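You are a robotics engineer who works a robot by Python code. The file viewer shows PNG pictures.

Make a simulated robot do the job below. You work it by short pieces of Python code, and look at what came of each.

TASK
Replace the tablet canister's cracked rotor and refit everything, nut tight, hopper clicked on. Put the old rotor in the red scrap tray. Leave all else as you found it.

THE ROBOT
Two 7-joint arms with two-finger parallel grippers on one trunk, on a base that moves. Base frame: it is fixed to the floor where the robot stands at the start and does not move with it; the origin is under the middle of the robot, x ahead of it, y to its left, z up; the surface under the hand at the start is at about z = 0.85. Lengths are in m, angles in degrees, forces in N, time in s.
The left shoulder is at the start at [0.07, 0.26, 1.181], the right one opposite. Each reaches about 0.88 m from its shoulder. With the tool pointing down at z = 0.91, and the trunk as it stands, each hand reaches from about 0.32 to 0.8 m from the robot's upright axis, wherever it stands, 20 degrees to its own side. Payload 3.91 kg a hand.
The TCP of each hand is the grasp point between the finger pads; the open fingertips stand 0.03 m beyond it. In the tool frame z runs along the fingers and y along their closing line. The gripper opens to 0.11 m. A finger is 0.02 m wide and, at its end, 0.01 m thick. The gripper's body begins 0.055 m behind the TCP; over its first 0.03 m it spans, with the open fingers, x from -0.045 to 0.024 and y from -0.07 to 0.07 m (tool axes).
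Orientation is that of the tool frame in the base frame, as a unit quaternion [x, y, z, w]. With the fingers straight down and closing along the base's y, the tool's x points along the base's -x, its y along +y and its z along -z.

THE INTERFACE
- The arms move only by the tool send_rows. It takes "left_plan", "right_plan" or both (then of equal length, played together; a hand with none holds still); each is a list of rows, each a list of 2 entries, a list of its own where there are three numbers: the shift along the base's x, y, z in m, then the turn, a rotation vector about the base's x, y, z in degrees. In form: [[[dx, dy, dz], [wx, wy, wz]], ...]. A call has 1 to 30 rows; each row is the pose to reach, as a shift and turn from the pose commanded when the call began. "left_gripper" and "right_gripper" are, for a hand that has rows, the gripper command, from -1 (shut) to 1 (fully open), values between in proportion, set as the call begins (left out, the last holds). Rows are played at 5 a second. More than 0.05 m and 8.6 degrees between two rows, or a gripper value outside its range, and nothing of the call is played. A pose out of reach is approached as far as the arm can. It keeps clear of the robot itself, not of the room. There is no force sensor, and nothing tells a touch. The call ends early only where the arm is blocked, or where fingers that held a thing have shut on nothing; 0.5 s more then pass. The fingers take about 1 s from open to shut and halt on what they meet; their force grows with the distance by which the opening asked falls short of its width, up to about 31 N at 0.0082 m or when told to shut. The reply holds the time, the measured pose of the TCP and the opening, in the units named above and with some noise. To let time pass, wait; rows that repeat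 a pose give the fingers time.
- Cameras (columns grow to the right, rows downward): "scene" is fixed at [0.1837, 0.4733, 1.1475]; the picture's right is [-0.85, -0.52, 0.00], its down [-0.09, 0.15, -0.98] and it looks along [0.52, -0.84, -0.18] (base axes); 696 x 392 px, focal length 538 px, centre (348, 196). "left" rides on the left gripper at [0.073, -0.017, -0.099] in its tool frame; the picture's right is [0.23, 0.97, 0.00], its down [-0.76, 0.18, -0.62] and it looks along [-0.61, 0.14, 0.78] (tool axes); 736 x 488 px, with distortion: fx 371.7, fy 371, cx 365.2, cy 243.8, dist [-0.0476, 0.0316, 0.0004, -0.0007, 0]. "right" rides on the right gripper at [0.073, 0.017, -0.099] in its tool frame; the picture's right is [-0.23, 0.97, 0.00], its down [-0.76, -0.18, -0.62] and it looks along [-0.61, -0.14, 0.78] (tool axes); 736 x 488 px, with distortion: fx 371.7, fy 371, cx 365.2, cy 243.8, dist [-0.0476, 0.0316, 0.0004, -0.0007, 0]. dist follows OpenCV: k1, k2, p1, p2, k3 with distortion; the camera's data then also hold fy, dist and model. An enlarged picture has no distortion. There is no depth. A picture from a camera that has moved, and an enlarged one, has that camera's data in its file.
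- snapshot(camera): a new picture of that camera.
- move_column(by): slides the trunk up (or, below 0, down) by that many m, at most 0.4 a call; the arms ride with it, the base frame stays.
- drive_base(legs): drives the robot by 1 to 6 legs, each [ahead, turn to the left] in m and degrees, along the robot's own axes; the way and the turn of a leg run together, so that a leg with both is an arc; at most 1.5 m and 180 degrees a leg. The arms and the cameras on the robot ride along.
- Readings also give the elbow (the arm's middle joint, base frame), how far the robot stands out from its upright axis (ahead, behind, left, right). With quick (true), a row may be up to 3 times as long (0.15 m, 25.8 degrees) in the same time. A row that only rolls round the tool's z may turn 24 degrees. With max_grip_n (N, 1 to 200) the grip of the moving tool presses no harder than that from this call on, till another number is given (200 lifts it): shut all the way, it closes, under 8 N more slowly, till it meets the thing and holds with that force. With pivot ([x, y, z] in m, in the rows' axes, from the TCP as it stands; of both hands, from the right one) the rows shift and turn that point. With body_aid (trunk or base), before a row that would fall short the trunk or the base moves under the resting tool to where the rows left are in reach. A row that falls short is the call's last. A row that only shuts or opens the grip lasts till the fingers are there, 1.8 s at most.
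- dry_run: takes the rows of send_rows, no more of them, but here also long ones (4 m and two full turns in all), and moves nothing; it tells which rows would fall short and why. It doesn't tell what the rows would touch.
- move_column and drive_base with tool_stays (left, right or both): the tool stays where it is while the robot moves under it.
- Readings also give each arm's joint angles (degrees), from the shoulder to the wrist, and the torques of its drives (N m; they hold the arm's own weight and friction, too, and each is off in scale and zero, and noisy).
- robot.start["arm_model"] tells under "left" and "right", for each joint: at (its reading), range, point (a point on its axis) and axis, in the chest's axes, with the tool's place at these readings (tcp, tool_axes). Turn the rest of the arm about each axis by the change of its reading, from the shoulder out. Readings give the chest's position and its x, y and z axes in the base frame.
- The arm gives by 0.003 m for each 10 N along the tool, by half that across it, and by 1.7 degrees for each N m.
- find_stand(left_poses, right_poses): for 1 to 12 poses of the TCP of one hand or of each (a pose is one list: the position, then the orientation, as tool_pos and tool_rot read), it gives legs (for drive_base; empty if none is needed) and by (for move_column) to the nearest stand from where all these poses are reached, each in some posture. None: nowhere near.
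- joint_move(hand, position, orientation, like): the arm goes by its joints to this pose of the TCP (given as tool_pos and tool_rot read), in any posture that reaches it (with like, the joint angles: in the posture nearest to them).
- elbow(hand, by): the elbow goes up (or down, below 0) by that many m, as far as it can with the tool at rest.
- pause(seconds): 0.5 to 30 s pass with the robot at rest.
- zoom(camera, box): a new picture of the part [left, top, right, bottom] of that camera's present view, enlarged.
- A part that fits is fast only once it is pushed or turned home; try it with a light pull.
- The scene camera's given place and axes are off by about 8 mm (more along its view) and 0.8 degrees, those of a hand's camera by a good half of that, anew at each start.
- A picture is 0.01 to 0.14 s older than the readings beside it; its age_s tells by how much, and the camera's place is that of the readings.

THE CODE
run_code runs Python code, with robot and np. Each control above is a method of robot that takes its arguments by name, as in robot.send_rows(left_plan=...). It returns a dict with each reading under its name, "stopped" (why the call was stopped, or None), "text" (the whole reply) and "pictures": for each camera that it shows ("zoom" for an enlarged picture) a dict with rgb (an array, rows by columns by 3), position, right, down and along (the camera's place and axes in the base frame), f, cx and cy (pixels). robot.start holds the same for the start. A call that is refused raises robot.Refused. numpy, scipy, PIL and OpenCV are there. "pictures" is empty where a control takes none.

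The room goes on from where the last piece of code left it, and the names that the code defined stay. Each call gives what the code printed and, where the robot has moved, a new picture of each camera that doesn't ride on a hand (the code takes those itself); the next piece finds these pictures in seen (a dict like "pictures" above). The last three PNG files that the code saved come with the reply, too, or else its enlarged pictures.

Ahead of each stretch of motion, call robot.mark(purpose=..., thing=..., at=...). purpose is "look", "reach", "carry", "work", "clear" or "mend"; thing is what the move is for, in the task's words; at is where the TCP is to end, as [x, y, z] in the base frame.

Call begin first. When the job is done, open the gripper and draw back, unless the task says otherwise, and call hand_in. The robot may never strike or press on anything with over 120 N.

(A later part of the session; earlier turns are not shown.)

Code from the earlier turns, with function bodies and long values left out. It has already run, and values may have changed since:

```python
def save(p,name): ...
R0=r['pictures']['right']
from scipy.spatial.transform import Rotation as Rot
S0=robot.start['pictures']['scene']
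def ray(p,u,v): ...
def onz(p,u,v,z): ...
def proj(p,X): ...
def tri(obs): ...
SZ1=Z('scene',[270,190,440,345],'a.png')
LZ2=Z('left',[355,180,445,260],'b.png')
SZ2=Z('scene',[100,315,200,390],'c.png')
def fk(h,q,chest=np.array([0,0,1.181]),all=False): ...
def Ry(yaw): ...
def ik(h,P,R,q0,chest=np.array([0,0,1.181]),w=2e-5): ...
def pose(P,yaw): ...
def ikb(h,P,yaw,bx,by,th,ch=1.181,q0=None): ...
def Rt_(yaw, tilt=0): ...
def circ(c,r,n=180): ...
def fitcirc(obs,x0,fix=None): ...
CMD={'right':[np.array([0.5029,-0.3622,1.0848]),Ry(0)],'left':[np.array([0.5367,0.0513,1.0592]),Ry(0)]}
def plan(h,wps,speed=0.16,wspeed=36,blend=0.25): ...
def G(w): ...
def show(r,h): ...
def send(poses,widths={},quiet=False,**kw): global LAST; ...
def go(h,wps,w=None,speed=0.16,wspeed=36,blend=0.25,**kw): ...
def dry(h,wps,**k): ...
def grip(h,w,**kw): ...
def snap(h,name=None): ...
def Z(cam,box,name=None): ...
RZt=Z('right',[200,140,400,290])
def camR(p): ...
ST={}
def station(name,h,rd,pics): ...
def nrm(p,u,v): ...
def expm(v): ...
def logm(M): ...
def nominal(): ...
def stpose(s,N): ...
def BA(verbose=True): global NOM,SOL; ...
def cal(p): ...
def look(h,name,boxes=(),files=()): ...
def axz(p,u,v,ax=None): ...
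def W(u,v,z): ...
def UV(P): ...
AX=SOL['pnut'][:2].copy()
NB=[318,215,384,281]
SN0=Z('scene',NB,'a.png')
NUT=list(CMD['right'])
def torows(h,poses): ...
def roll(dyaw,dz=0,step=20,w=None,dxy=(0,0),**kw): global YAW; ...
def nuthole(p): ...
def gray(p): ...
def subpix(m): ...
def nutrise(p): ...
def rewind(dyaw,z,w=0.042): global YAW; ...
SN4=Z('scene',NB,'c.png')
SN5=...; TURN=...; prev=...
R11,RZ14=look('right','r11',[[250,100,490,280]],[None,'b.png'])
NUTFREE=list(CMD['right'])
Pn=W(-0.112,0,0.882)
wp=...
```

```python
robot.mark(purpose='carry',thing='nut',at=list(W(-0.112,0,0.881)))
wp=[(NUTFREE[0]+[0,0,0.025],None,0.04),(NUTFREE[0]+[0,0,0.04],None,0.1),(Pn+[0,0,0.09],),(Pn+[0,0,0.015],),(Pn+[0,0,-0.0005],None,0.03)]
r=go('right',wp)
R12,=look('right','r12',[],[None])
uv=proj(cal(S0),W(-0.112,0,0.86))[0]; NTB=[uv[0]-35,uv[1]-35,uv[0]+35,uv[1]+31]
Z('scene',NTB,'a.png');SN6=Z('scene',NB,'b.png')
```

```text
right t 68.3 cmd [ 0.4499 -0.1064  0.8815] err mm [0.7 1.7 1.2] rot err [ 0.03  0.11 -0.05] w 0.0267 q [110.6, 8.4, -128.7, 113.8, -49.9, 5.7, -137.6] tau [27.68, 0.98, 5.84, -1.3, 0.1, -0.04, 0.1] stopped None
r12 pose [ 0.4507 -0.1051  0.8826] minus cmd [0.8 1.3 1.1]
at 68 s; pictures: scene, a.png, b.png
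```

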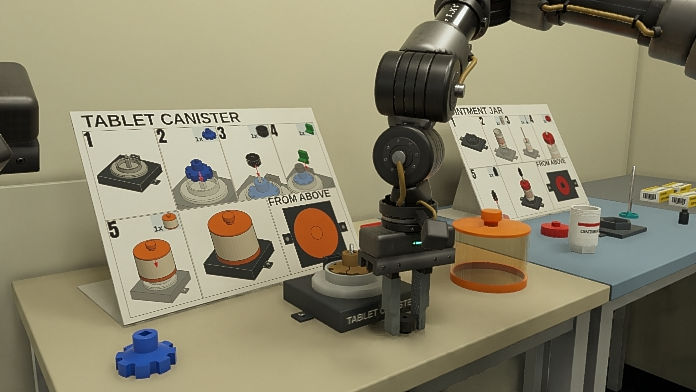

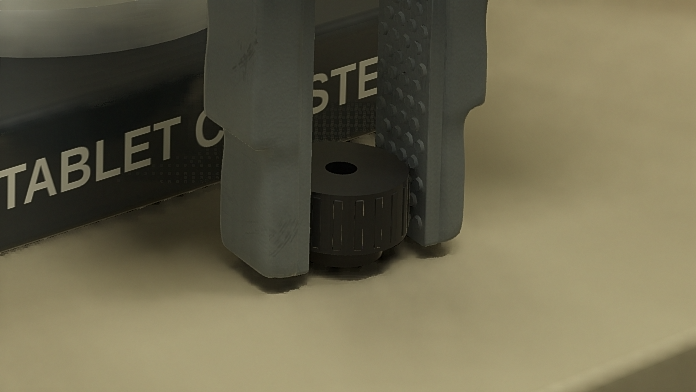

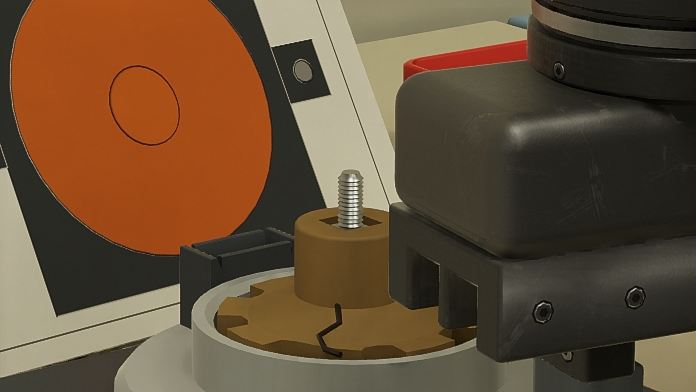

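```python
robot.mark(purpose='carry',thing='nut',at=list(W(-0.112,0,0.8793)))
r=go('right',[(W(-0.112,0,0.8793),None,0.01)])
NUTT=list(CMD['right']); R13,=look('right','r13',[],[None])
Z('scene',NTB,'a.png')
robot.mark(purpose='clear',thing='nut',at=list(W(-0.112,0,0.93)))
r=send({'right':[tuple(CMD['right'])]*3+plan('right',[(W(-0.112,0,0.93),None,0.1)])},{'right':0.046})
robot.mark(purpose='reach',thing='cracked rotor',at=list(W(0,0,0.942)))
r=go('right',[(W(-0.10,0,1.0),),(W(-0.0005,-0.0007,1.005),Ry(290)),(W(-0.0005,-0.0007,0.985),None,0.06)]);YAW=290
R14,RZ15=look('right','r14',[[290,70,430,200]],['b.png','c.png'])
```

```text
right t 69.0 cmd [ 0.4499 -0.1064  0.8793] err mm [0.5 0.8 3.2] rot err [ 0.14  0.08 -0.05] w 0.0267 q [110.4, 8.3, -128.7, 113.8, -49.9, 5.5, -137.6] tau [27.14, 1.35, 5.59, -0.05, 0.04, 0.14, 0.17] stopped None
r13 pose [ 0.4507 -0.1053  0.8818] minus cmd [0.7 1.1 2.5]
right t 71.2 cmd [ 0.4499 -0.1064  0.93  ] err mm [ 0.2 -1.3  2.1] rot err [ 0.03  0.11 -0.05] w 0.0459 q [116.4, 10.1, -125.5, 116.1, -52.0, 11.0, -136.5] tau [27.15, 1.32, 6.03, -1.88, 0.03, 0.08, 0.12] stopped None
right t 73.8 cmd [ 0.5534 -0.1479  0.985 ] err mm [ 0.2 -0.7 -0.6] rot err [-0.06  0.32 -0.05] w 0.0459 q [118.2, 13.2, -126.6, 94.5, -58.5, 25.5, -120.6] tau [31.35, 0.86, 6.33, -3.19, 0.11, -0.06, 0.1] stopped None
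r14 pose [ 0.5541 -0.1475  0.9843] minus cmd [ 0.6  0.4 -0.7]
at 74 s; pictures: scene, a.png, b.png, c.png
```

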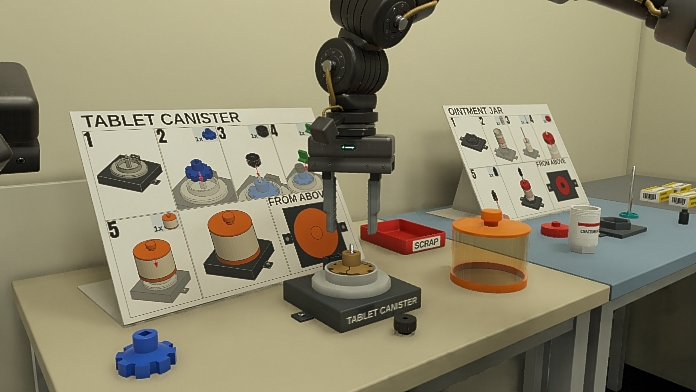

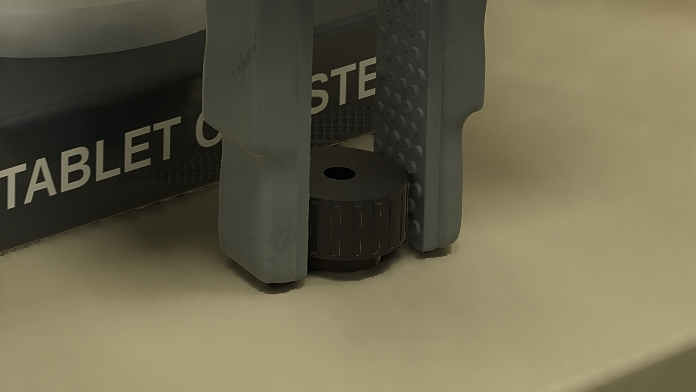

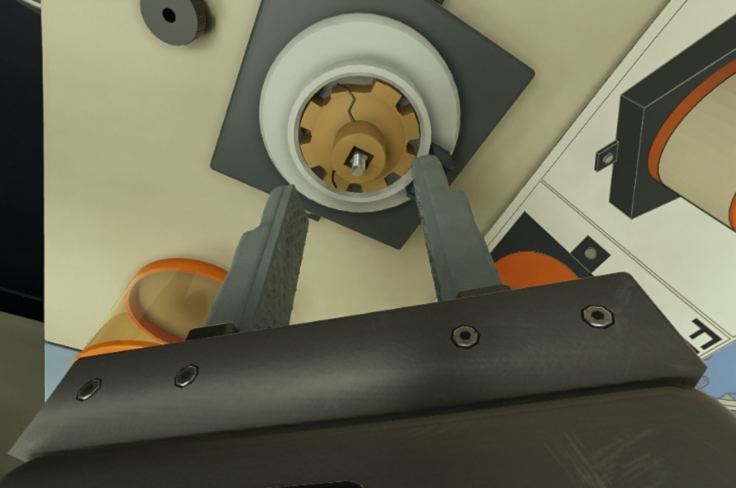

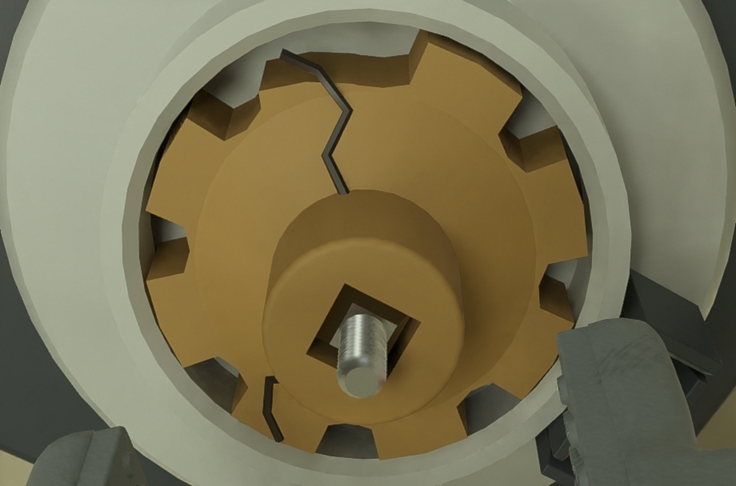

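```python
def square(p,pts,z):
    X=np.array([onz(cal(p),u,v,z) for u,v in pts])[:,:2]; c=X.mean(0); d=X-c
    a=np.angle(np.sum((d[:,0]+1j*d[:,1])**4))/4
    return c,round((np.degrees(a)+45+45)%90-45,2),np.linalg.norm(X-np.roll(X,1,0),axis=1)
print('old',square(RZ15,[(345,283),(421,322),(385,388),(306,353)],0.925))
print('new',square(LZ2,[(358,317),(427,332),(405,386),(337,372)],0.886), square(SZ2,[(283,100),(328,81),(360,93),(316,113)],0.886))
print('stud top',tri([(cal(RZ15),362,381),(cal(SN6),351,172)]))
SNT=Z('scene',NTB)
robot.mark(purpose='reach',thing='cracked rotor',at=list(W(0,0,0.942)))
r=go('right',[(W(-0.0005,-0.0007,0.95),None,0.08),(W(-0.0005,-0.0007,0.942),None,0.03)])
r=grip('right',0)
OLD=list(CMD['right'])
R15,RZ16=look('right','r15',[[250,100,490,280]],[None,'a.png'])
Z('scene',NB,'b.png')
for uv in [(238,153),(347,168),(333,283),(235,272)]: print('tray',UV(onz(cal(R0),*uv,0.875)))
print(tri([(cal(SZ1),577,107),(cal(R0),231,165)]),tri([(cal(SZ1),473,128),(cal(R0),347,180)]))
save(RZt,'c.png')
```

```text
old (array([ 0.5541, -0.1471]), np.float64(-20.52), array([0.0108, 0.0108, 0.0103, 0.0113]))
new (array([0.6541, 0.1166]), np.float64(-1.4), array([0.0108, 0.011 , 0.0107, 0.011 ])) (array([0.6533, 0.1174]), np.float64(-1.22), array([0.0108, 0.0108, 0.0104, 0.0109]))
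stud top (array([ 0.5539, -0.1469,  0.9374]), [0.0002, 0.0002])
right t 75.2 cmd [ 0.5534 -0.1479  0.942 ] err mm [-0.5 -0.2  1. ] rot err [-0.06  0.32  0.11] w 0.0459 q [113.6, 12.9, -127.6, 94.3, -56.6, 20.9, -120.2] tau [30.34, -0.56, 6.18, -3.18, 0.07, 0.04, 0.05] stopped None
right t 76.3 cmd [ 0.5534 -0.1479  0.942 ] err mm [-0.4 -0.1  0.6] rot err [-0.06  0.32  0.11] w 0.0248 q [113.5, 12.9, -127.6, 94.3, -56.6, 20.9, -120.2] tau [30.59, -0.25, 6.22, -2.94, 0.1, -0.01, 0.1] stopped None
r15 pose [ 0.5541 -0.1475  0.9419] minus cmd [ 0.6  0.4 -0.1]
tray [ 0.112  -0.3177  0.875 ]
tray [ 0.1131 -0.2188  0.875 ]
tray [ 0.2626 -0.2178  0.875 ]
tray [ 0.2612 -0.3304  0.875 ]
(array([ 0.5498, -0.4937,  0.8786]), [0.0002, 0.0002]) (array([ 0.5896, -0.3949,  0.879 ]), [0.0004, 0.0004])
at 76 s; pictures: scene, a.png, b.png, c.png
```

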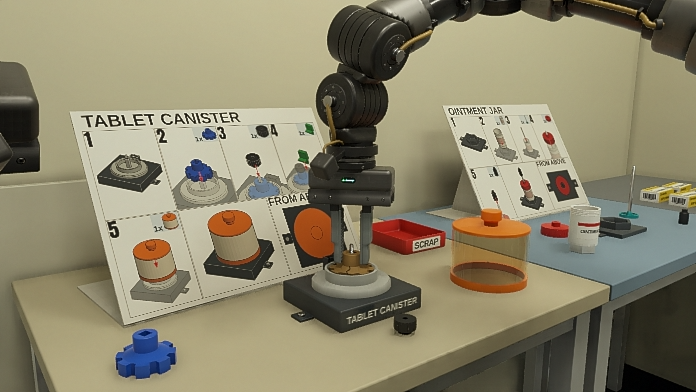

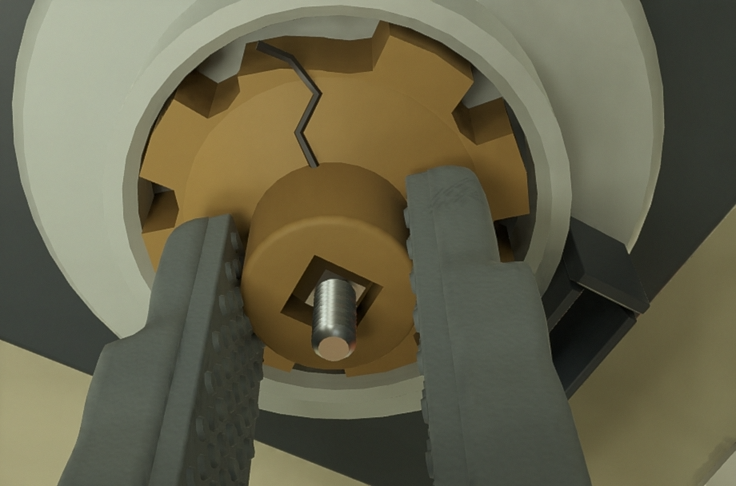

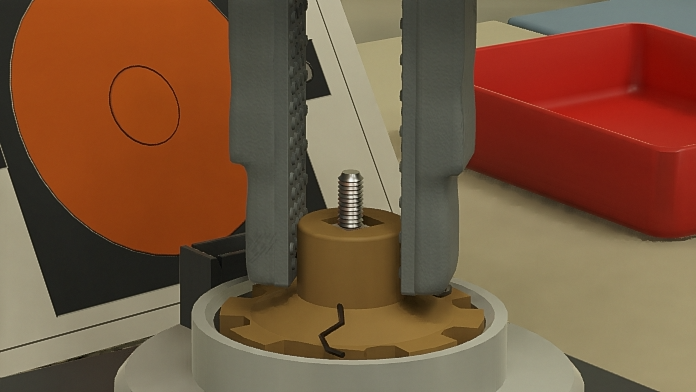

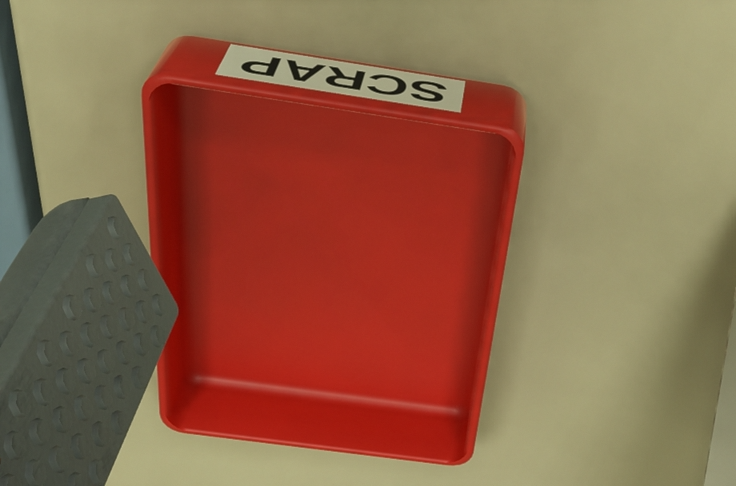

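```python
robot.mark(purpose='work',thing='cracked rotor',at=list(OLD[0]+[0,0,0.062]))
r=go('right',[(OLD[0]+[0,0,0.036],None,0.035),(OLD[0]+[0,0,0.062],None,0.06)])
R16,RZ17=look('right','r16',[[250,100,490,280]],['a.png',None])
SS0=Z('scene',[305,205,400,290],'b.png')
wp=[(OLD[0]+[0,0,0.08],),(W(0.05,-0.15,1.01),),(W(0.18,-0.271,0.975),),(W(0.18,-0.271,0.92),None,0.1),(W(0.18,-0.271,0.906),None,0.03)]
dry('right',wp)
```

```text
right t 78.5 cmd [ 0.5534 -0.1479  1.004 ] err mm [-0.6 -0.2  1.5] rot err [-0.06  0.32  0.11] w 0.0248 q [120.0, 13.5, -125.4, 94.6, -60.2, 27.2, -121.1] tau [31.12, -0.06, 6.51, -3.55, 0.01, 0.09, 0.16] stopped None
r16 pose [ 0.5526 -0.1479  1.0047] minus cmd [-0.8  0.   0.7]
18 every row is in reach
at 78 s; pictures: scene, a.png, b.png
```

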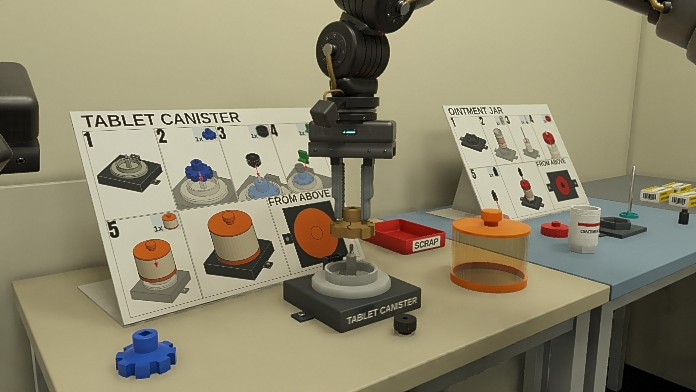

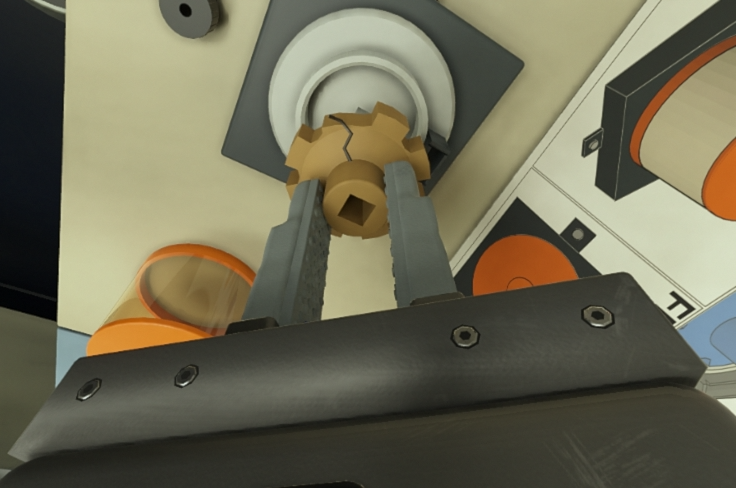

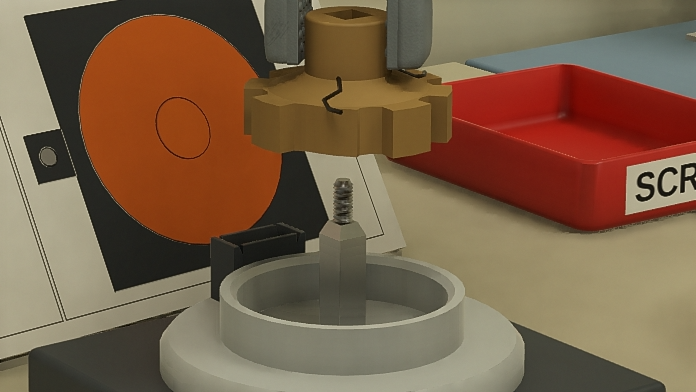

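```python
robot.mark(purpose='carry',thing='cracked rotor',at=list(W(0.18,-0.271,0.906)))
r=go('right',wp)
R17,=look('right','r17',[],['a.png'])
Z('scene',[350,185,460,270],'b.png'); SS1=Z('scene',NB,'c.png')
```

```text
right t 82.5 cmd [ 0.6223 -0.4656  0.906 ] err mm [0.4 0.2 0.6] rot err [-0.19  0.13  0.04] w 0.0248 q [106.5, 34.2, -139.1, 61.7, -60.0, 30.0, -170.4] tau [32.11, -4.64, 4.49, -4.39, 0.14, 0.09, 0.06] stopped None
r17 pose [ 0.6226 -0.4648  0.9069] minus cmd [0.3 0.8 0.9]
at 83 s; pictures: scene, a.png, b.png, c.png
```

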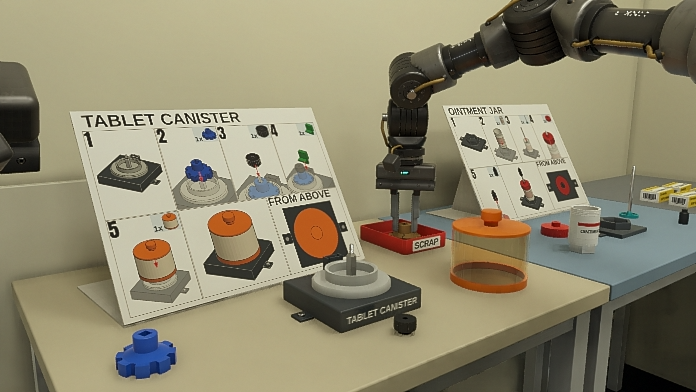

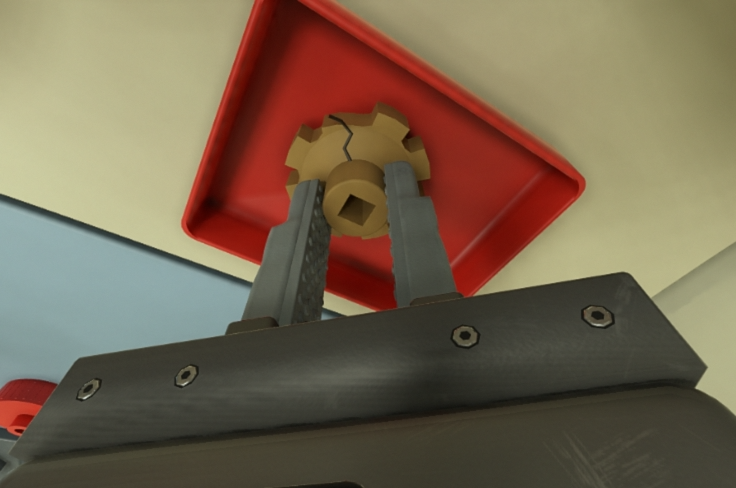

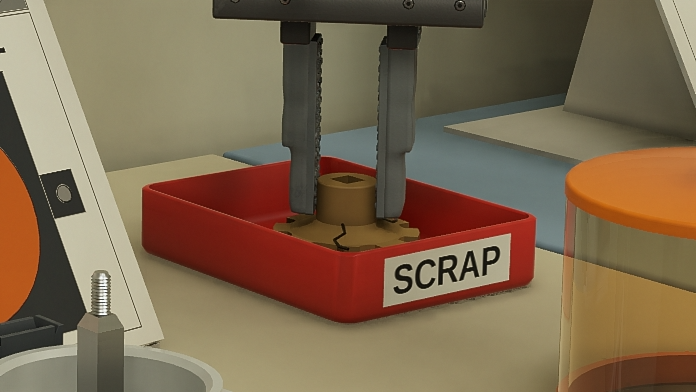

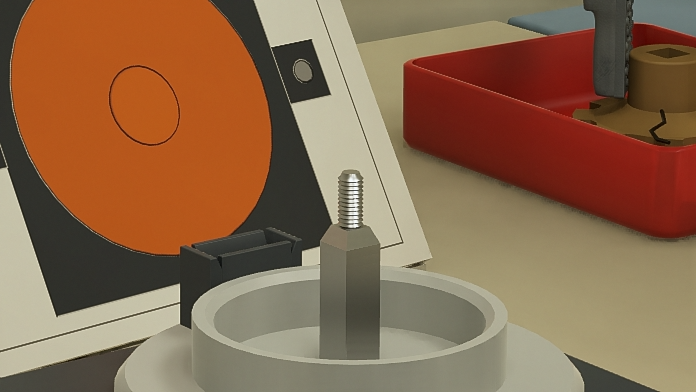

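```python
robot.mark(purpose='carry',thing='cracked rotor',at=list(W(0.18,-0.271,0.9042)))
r=go('right',[(W(0.18,-0.271,0.9042),None,0.01)])
robot.mark(purpose='clear',thing='cracked rotor',at=list(W(0.18,-0.271,0.96)))
r=send({'right':[tuple(CMD['right'])]*3+plan('right',[(W(0.178,-0.269,0.96),Ry(286),0.1)])},{'right':0.05})
NR=np.array([0.6541,0.1168,0.880]); TILT=22; YN=232
RN=Rt_(YN,TILT); tz=RN.apply([0,0,1])
PN=NR-tz*(0.03-0.0062)
print(PN,PN+0.03*tz)
wp=[(W(0.15,-0.25,1.01),Ry(280)),(W(0.04,-0.08,1.02),Rt_(258,8)),(W(0.0,0.12,1.0),Rt_(240,19)),(PN+[0,0,0.06],RN),(PN+[0,0,0.04],RN,0.05)]
dry('right',wp+[(PN+[0,0,-0.003],)],speed=0.2)
Z('scene',[350,185,460,270],'b.png');
```

```text
right t 83.2 cmd [ 0.6223 -0.4656  0.9042] err mm [ 2.2 -0.1  2. ] rot err [-0.19  0.13  0.04] w 0.0248 q [106.2, 34.1, -139.2, 61.5, -59.8, 30.1, -170.4] tau [31.27, -4.5, 4.61, -4.32, 0.17, 0.05, 0.06] stopped None
right t 85.6 cmd [ 0.6212 -0.463   0.96  ] err mm [0.9 0.2 1.3] rot err [-0.07 -0.09  0.26] w 0.0497 q [112.3, 34.2, -139.0, 62.9, -65.1, 32.1, -168.1] tau [31.8, -5.73, 4.69, -4.17, 0.03, 0.09, 0.16] stopped None
[0.6486 0.1098 0.9021] [0.6555 0.1186 0.8743]
21 every row is in reach
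at 86 s; pictures: scene, b.png
```

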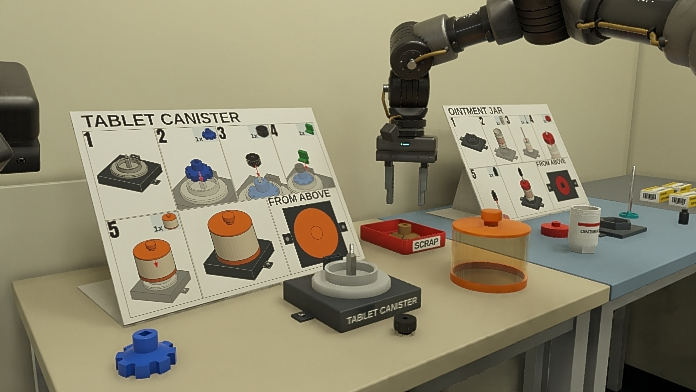

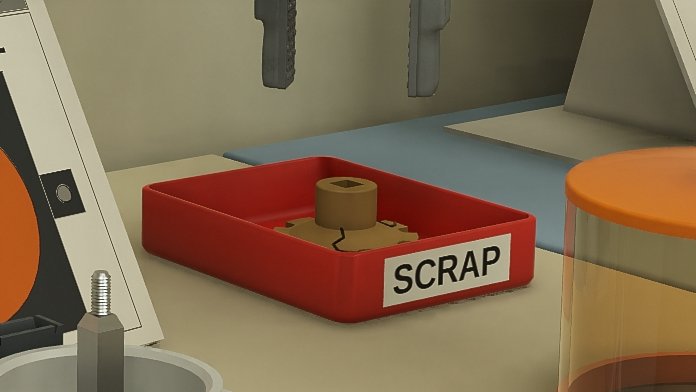

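```python
robot.mark(purpose='reach',thing='new rotor',at=list(PN))
r=go('right',wp,speed=0.2)
R18,RZ18=look('right','r18',[[280,110,440,250]],['a.png','b.png'])
print(proj(cal(RZ18),[[0.6541,0.1168,0.886]]))
Z('scene',[90,270,220,390],'c.png');
```

```text
right t 89.9 cmd [0.6486 0.1098 0.9421] err mm [1.  0.3 0.4] rot err [-0.12 -0.11 -0.21] w 0.0497 q [97.9, -13.2, -109.6, 50.1, -56.1, 13.6, -71.6] tau [33.07, 1.21, 5.43, -3.0, 0.65, -0.11, 0.09] stopped None
r18 pose [0.6492 0.1115 0.9423] minus cmd [0.6 1.7 0.2]
[[387.9394 282.6736]]
at 90 s; pictures: scene, a.png, b.png, c.png
```

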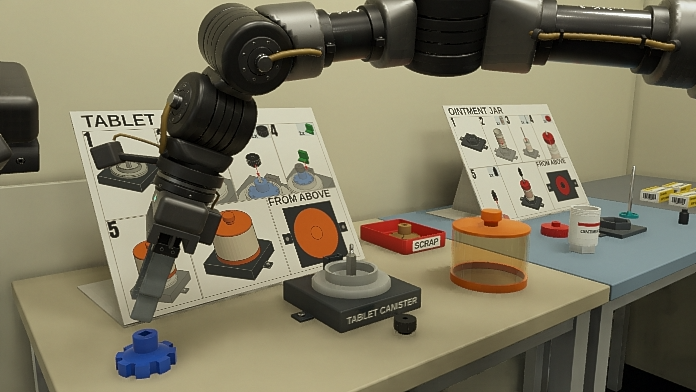

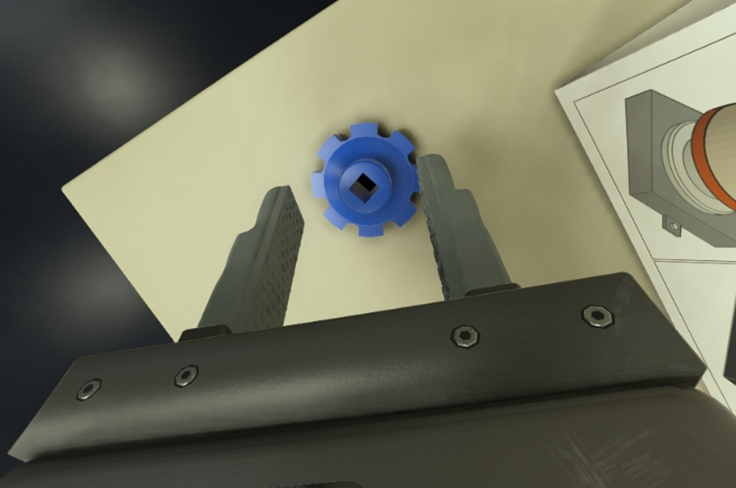

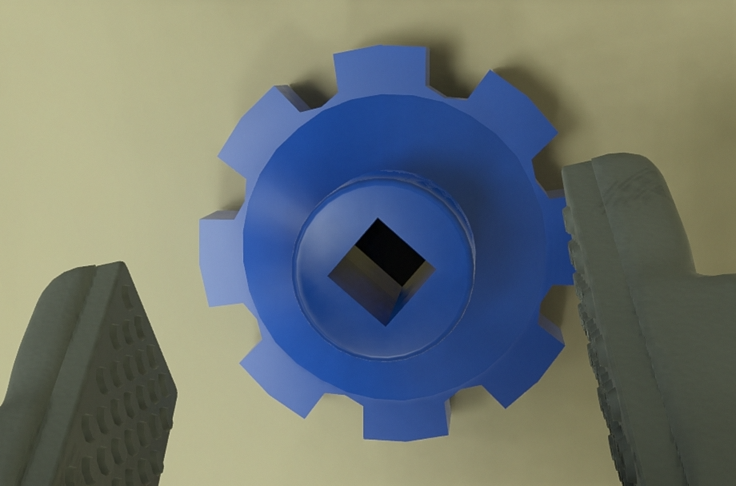

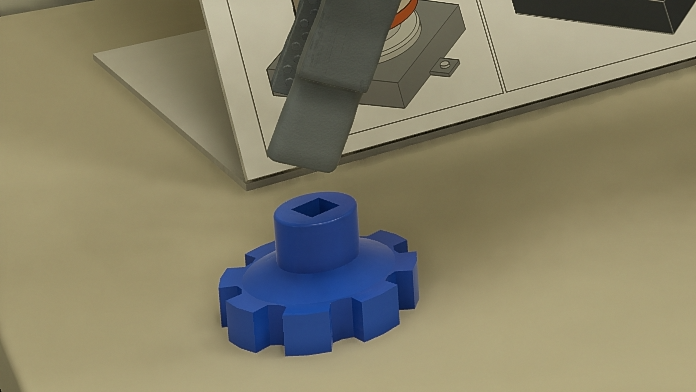

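```python
c,a,sd=square(RZ18,[(378,217),(436,269),(386,326),(327,276)],0.886); print(c,a,sd)
NR[:2]=0.7*c+0.3*NR[:2]
PN=NR-tz*(0.03-0.0062)-np.array([0.0005,0.0008,0])
robot.mark(purpose='reach',thing='new rotor',at=list(PN))
r=go('right',[(PN+[0,0,0.008],None,0.07),(PN,None,0.03)])
SB=[100,305,190,385]
Z('scene',SB,'a.png')
r=grip('right',0)
R19,RZ19=look('right','r19',[[280,130,440,270]],[None,'b.png'])
Z('scene',SB,'c.png');
```

```text
[0.6546 0.1184] -1.11 [0.0109 0.0108 0.0107 0.0109]
right t 91.2 cmd [0.6485 0.1101 0.9021] err mm [0.  0.3 1.4] rot err [-0.12 -0.11 -0.21] w 0.0497 q [93.9, -13.7, -111.4, 48.6, -53.4, 11.7, -72.5] tau [33.19, 0.23, 5.44, -2.94, 0.67, -0.04, 0.05] stopped None
right t 92.3 cmd [0.6485 0.1101 0.9021] err mm [0.  0.4 1. ] rot err [-0.17 -0.26 -0.23] w 0.0246 q [93.9, -13.8, -111.5, 48.5, -53.4, 11.6, -72.5] tau [33.1, 0.92, 5.87, -1.96, 0.67, -0.11, 0.18] stopped None
r19 pose [0.6487 0.1119 0.9025] minus cmd [0.2 1.8 0.4]
at 92 s; pictures: scene, a.png, b.png, c.png
```

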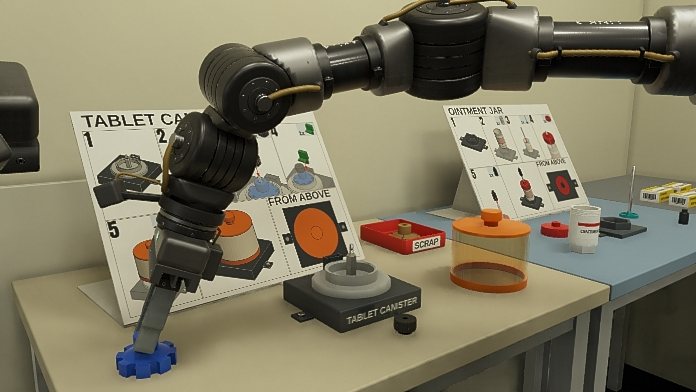

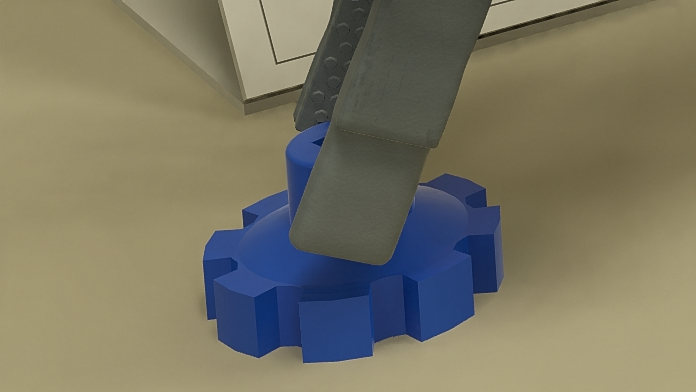

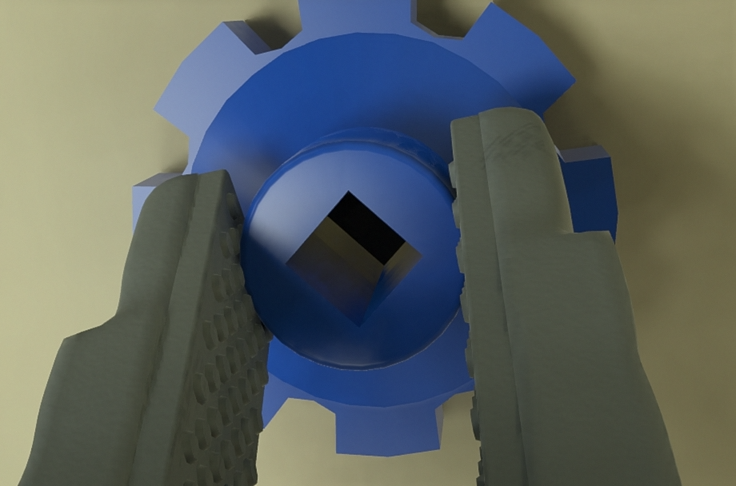

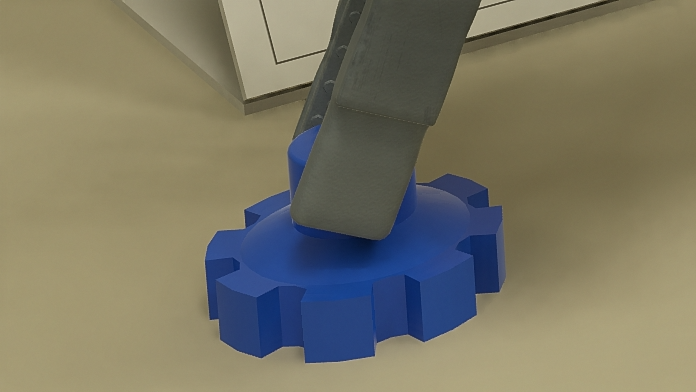

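```python
c,a,sd=square(RZ19,[(349,190),(423,256),(360,326),(286,263)],0.886); print(c,a,sd)
Pm,Rm=stpose(ST['r19'],NOM)
hole_t=Rm.T@(np.r_[c,0.886]-Pm); print('hole in tool',hole_t)
AX=np.array([0.5540,-0.1473])
dy=-21.2-a
RI=Rot.from_euler('z',dy,degrees=True)*Rot.from_matrix(Rm)
PI=np.r_[AX,0.925]-RI.apply(hole_t); print(dy,PI)
wp=[(PN+[0,0,0.03],None,0.08),(PN+[-0.01,-0.03,0.115],),(PI+[0,0,0.085],RI),(PI+[0,0,0.054],None,0.04)]
ps=plan('right',wp+[(PI+[0,0,-0.003],)])
txt=robot.dry_run(right_plan=torows('right',ps))['text'];print(txt)
if 'every row' in txt:
    robot.mark(purpose='carry',thing='new rotor',at=list(PI))
    r=go('right',wp)
    R20,RZ20=look('right','r20',[[280,130,440,270]],['a.png','b.png'])
    SI0=Z('scene',NB,'c.png')
```

```text
[0.654  0.1183] -1.39 [0.0108 0.0108 0.0106 0.0108]
hole in tool [0.0016 0.0001 0.0184]
-19.81 [ 0.5468 -0.1516  0.9415]
every row is in reach
right t 96.3 cmd [ 0.5468 -0.1516  0.9955] err mm [ 0.8 -0.1  1.8] rot err [0.09 0.25 0.31] w 0.0246 q [105.7, 30.7, -100.2, 112.6, -68.8, -5.1, -40.1] tau [28.3, -1.83, 8.53, -1.63, 0.47, -0.32, 0.11] stopped None
r20 pose [ 0.5474 -0.1504  0.9963] minus cmd [0.6 1.2 0.9]
at 96 s; pictures: scene, a.png, b.png, c.png
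```

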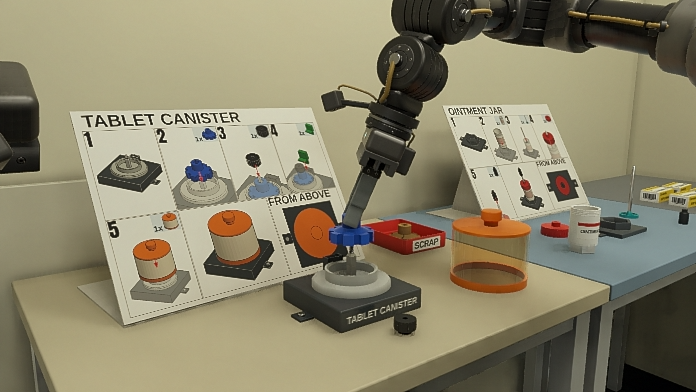

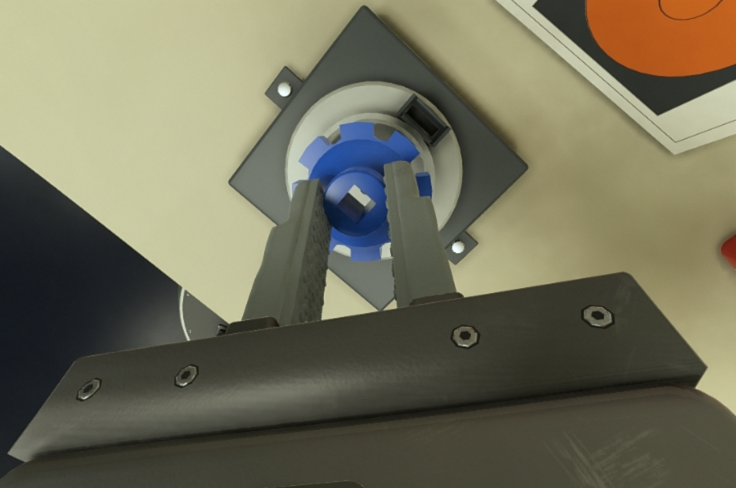

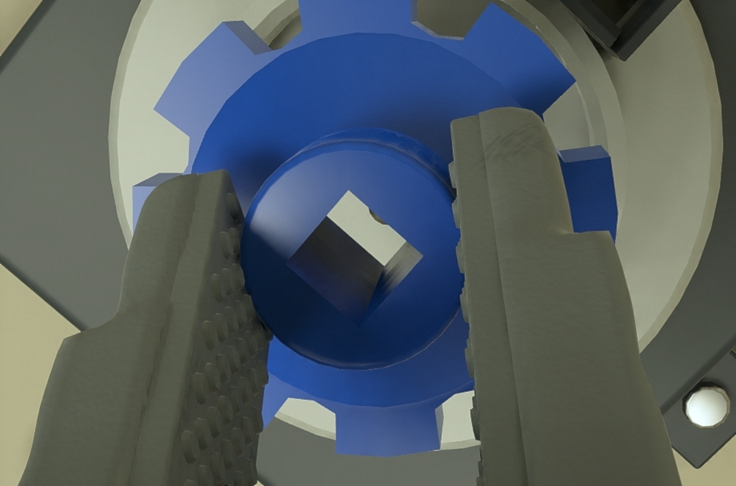

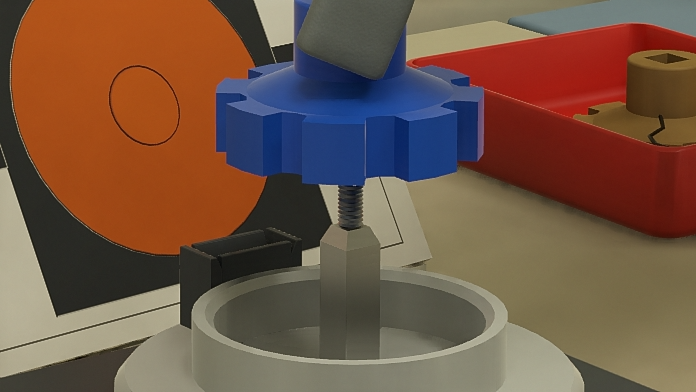

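```python
b1=onz(cal(R20),284.5,89.5,0.8562);b2=onz(cal(RZ20),707,405,0.8562)
Pm,Rm=stpose(ST['r20'],NOM)
hb=Pm+Rm@hole_t
off=hb[:2]-(b1+b2)[:2]/2
print(b1,b2,(b1+b2)/2,hb,'off mm',off*1000,np.degrees(np.arctan2(*(b1-b2)[1::-1]))-90,square(RZ20,[(349,190),(423,256),(360,326),(286,263)],hb[2]))
if np.linalg.norm(off)<0.002:
    PI2=PI-np.r_[off*0.6,0]
    robot.mark(purpose='carry',thing='new rotor',at=list(PI2))
    r=go('right',[(PI2+[0,0,0.042],None,0.03),(PI2+[0,0,0.02],None,0.02)])
    R21,RZ21=look('right','r21',[[280,130,440,270]],[None,'b.png'])
    SI1=Z('scene',NB,'c.png')
```

```text
[ 0.5836 -0.0706  0.8562] [ 0.5243 -0.2226  0.8562] [ 0.554  -0.1466  0.8562] [ 0.5545 -0.146   0.9798] off mm [0.5044 0.5551] -21.329451645221482 (array([ 0.5545, -0.146 ]), np.float64(-20.9), array([0.0108, 0.0108, 0.0106, 0.0108]))
right t 98.4 cmd [ 0.5465 -0.1519  0.9615] err mm [-0.4 -0.  -0.2] rot err [0.14 0.15 0.2 ] w 0.0246 q [102.6, 30.8, -102.7, 112.6, -65.9, -9.0, -41.3] tau [28.22, -1.25, 8.34, -0.85, 0.41, -0.31, 0.1] stopped None
r21 pose [ 0.5469 -0.1514  0.9617] minus cmd [0.5 0.5 0.2]
at 98 s; pictures: scene, b.png, c.png
```

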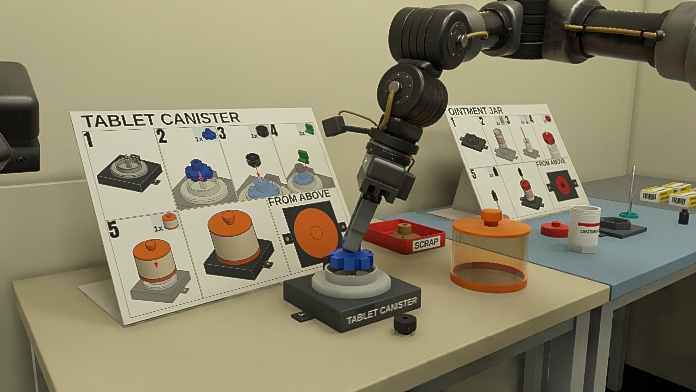

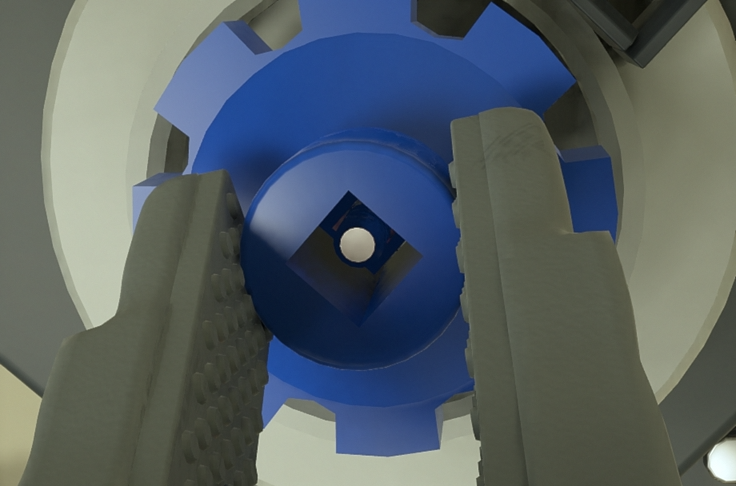

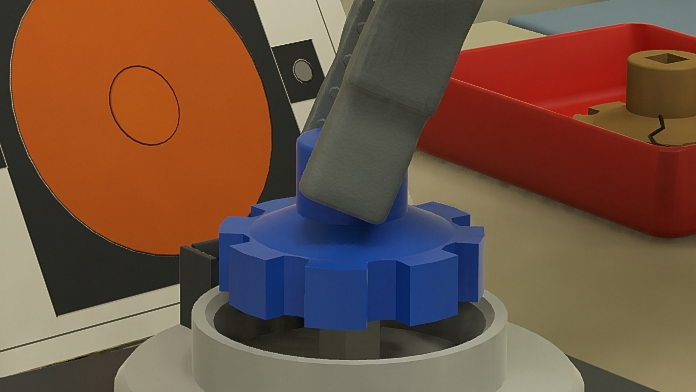

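```python
robot.mark(purpose='work',thing='new rotor',at=list(PI2))
r=go('right',[(PI2+[0.0002,0.0001,-0.0025],None,0.02)])
R22,RZ22=look('right','r22',[[280,130,440,270]],[None,'b.png'])
SI2=Z('scene',NB,'c.png'); save(SN6,'a.png')
```

```text
right t 100.0 cmd [ 0.5467 -0.1518  0.939 ] err mm [-0.4 -0.4  4. ] rot err [ 0.03 -0.12 -0.07] w 0.0246 q [100.2, 30.6, -103.5, 112.3, -64.8, -11.9, -41.7] tau [23.24, -1.8, 5.52, 0.02, -0.14, 0.25, 0.14] stopped None
r22 pose [ 0.5472 -0.1512  0.9422] minus cmd [0.5 0.6 3.3]
at 100 s; pictures: scene, b.png, c.png, a.png
```

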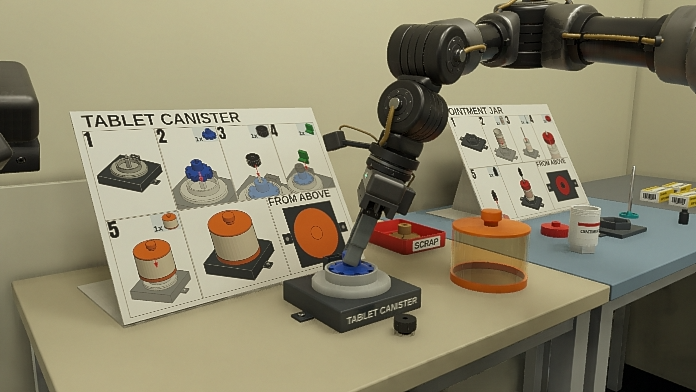

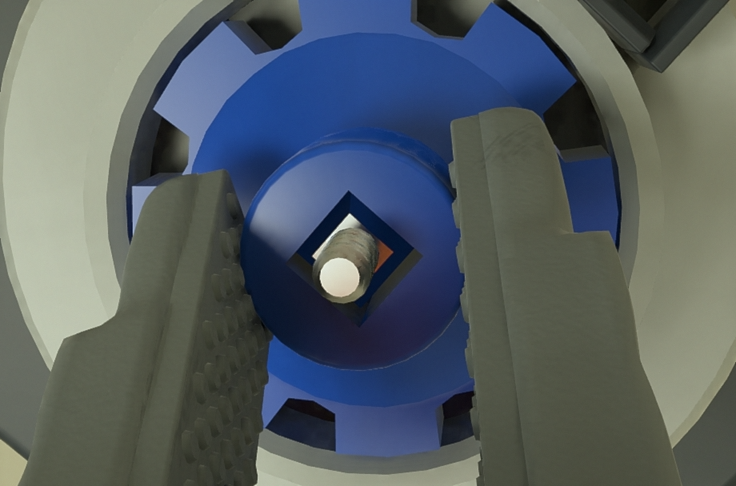

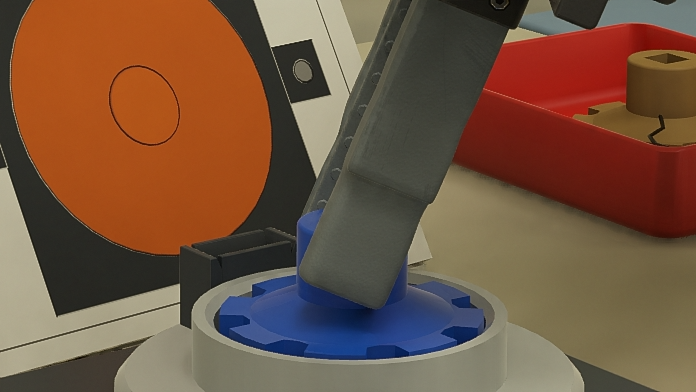

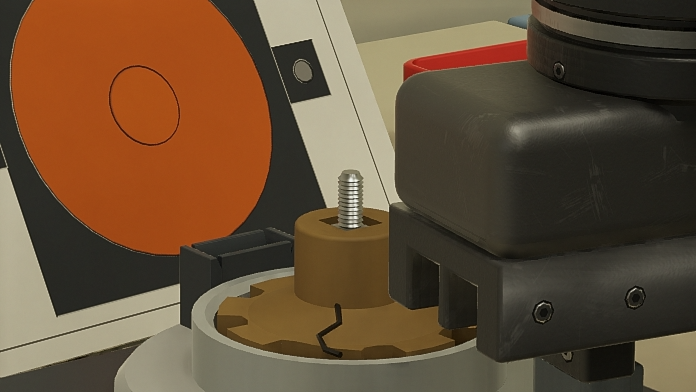

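```python
robot.mark(purpose='clear',thing='new rotor',at=list(PI2+[0,0,0.05]))
P=CMD['right'][0]+[0,0,0.003]
ps=[(P,RI)]*3+[(p+[0,0,0.003],R) for p,R in plan('right',[(PI2+[0,0,0.047],None,0.1)])]
r=send({'right':ps},{'right':0.048})
robot.mark(purpose='reach',thing='nut',at=[0.4507,-0.1053,0.883])
PNT=np.array([0.4502,-0.1060,0.8825])
wp=[([0.4502,-0.1060,0.985],Ry(328)),(PNT+[0,0,0.06],),(PNT+[0,0,0.045],None,0.05)]
ps=plan('right',wp,wspeed=40)
txt=robot.dry_run(right_plan=torows('right',ps))['text'];print(len(ps),txt)
if 'every row' in txt:
    r=send({'right':ps});YAW=328
    R23,RZ23=look('right','r23',[[290,90,430,220]],['a.png','b.png'])
    SI3=Z('scene',NB,'c.png')
    print(proj(cal(RZ23),[[0.4507,-0.1053,0.8685]]))
```

```text
right t 101.8 cmd [ 0.5465 -0.1519  0.9915] err mm [ 0.2 -1.1 -0.2] rot err [ 0.03 -0.12 -0.07] w 0.0475 q [105.4, 30.9, -100.6, 113.4, -68.7, -6.2, -39.3] tau [28.72, -1.67, 8.41, -1.27, 0.39, -0.28, 0.16] stopped None
19 every row is in reach
right t 106.1 cmd [ 0.4502 -0.106   0.9275] err mm [-1.6  2.   1. ] rot err [ 0.06  0.22 -0.16] w 0.0475 q [106.1, 14.6, -110.0, 115.1, -69.1, 7.6, -138.7] tau [27.1, -0.45, 7.32, -1.32, 0.09, -0.08, 0.17] stopped None
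r23 pose [ 0.4479 -0.104   0.9287] minus cmd [-2.3  2.   1.2]
[[369.3637 283.5906]]
at 106 s; pictures: scene, a.png, b.png, c.png
```

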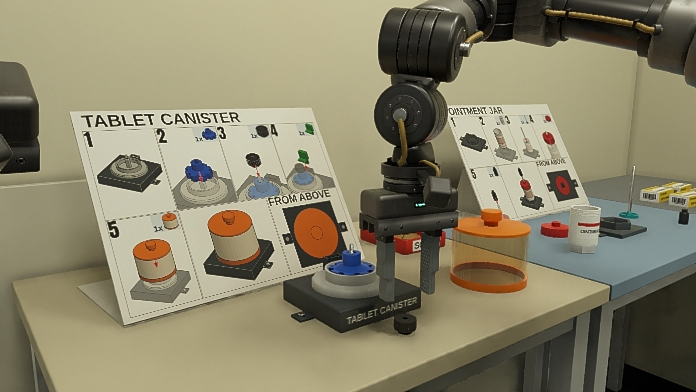

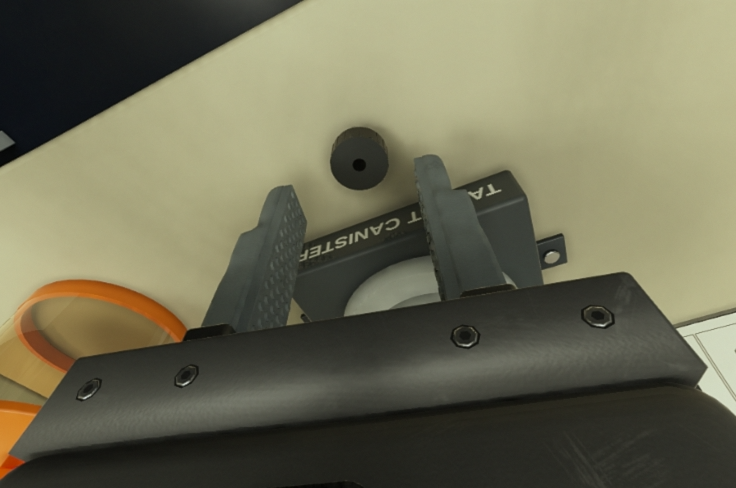

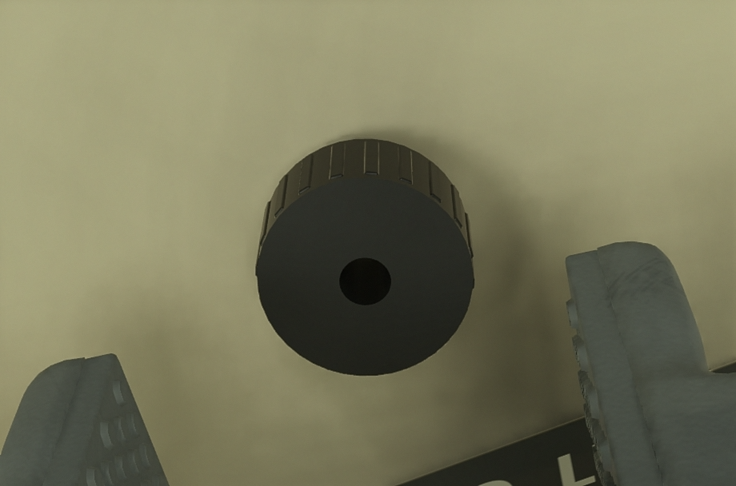

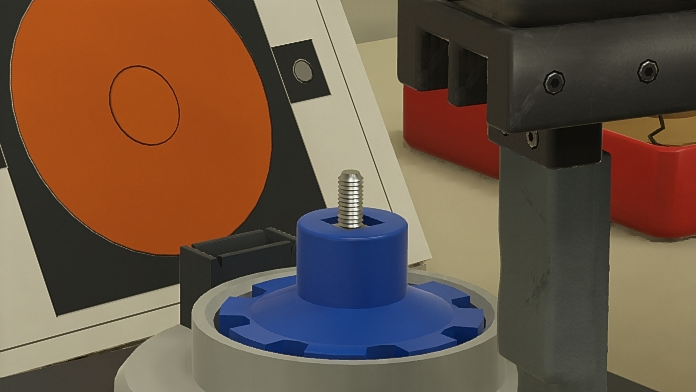

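```python
c=onz(cal(RZ23),365,281,0.8685);print(c)
PNT=np.array([c[0]+0.0003,c[1]-0.0007,0.8825])
robot.mark(purpose='reach',thing='nut',at=list(PNT))
r=go('right',[(PNT+[0,0,0.01],None,0.07),(PNT,None,0.025)])
R24,RZ24=look('right','r24',[[250,100,490,280]],[None,'a.png'])
save(RZ14,'b.png')
```

```text
[ 0.45   -0.1054  0.8685]
right t 107.7 cmd [ 0.4503 -0.1061  0.8825] err mm [-1.   0.7  1.8] rot err [ 0.06  0.22 -0.16] w 0.0475 q [101.5, 13.7, -113.7, 112.8, -66.4, 2.6, -140.5] tau [27.79, -0.31, 7.09, -0.61, 0.13, -0.03, 0.07] stopped None
r24 pose [ 0.4498 -0.1048  0.8841] minus cmd [-0.5  1.3  1.6]
at 108 s; pictures: scene, a.png, b.png
```

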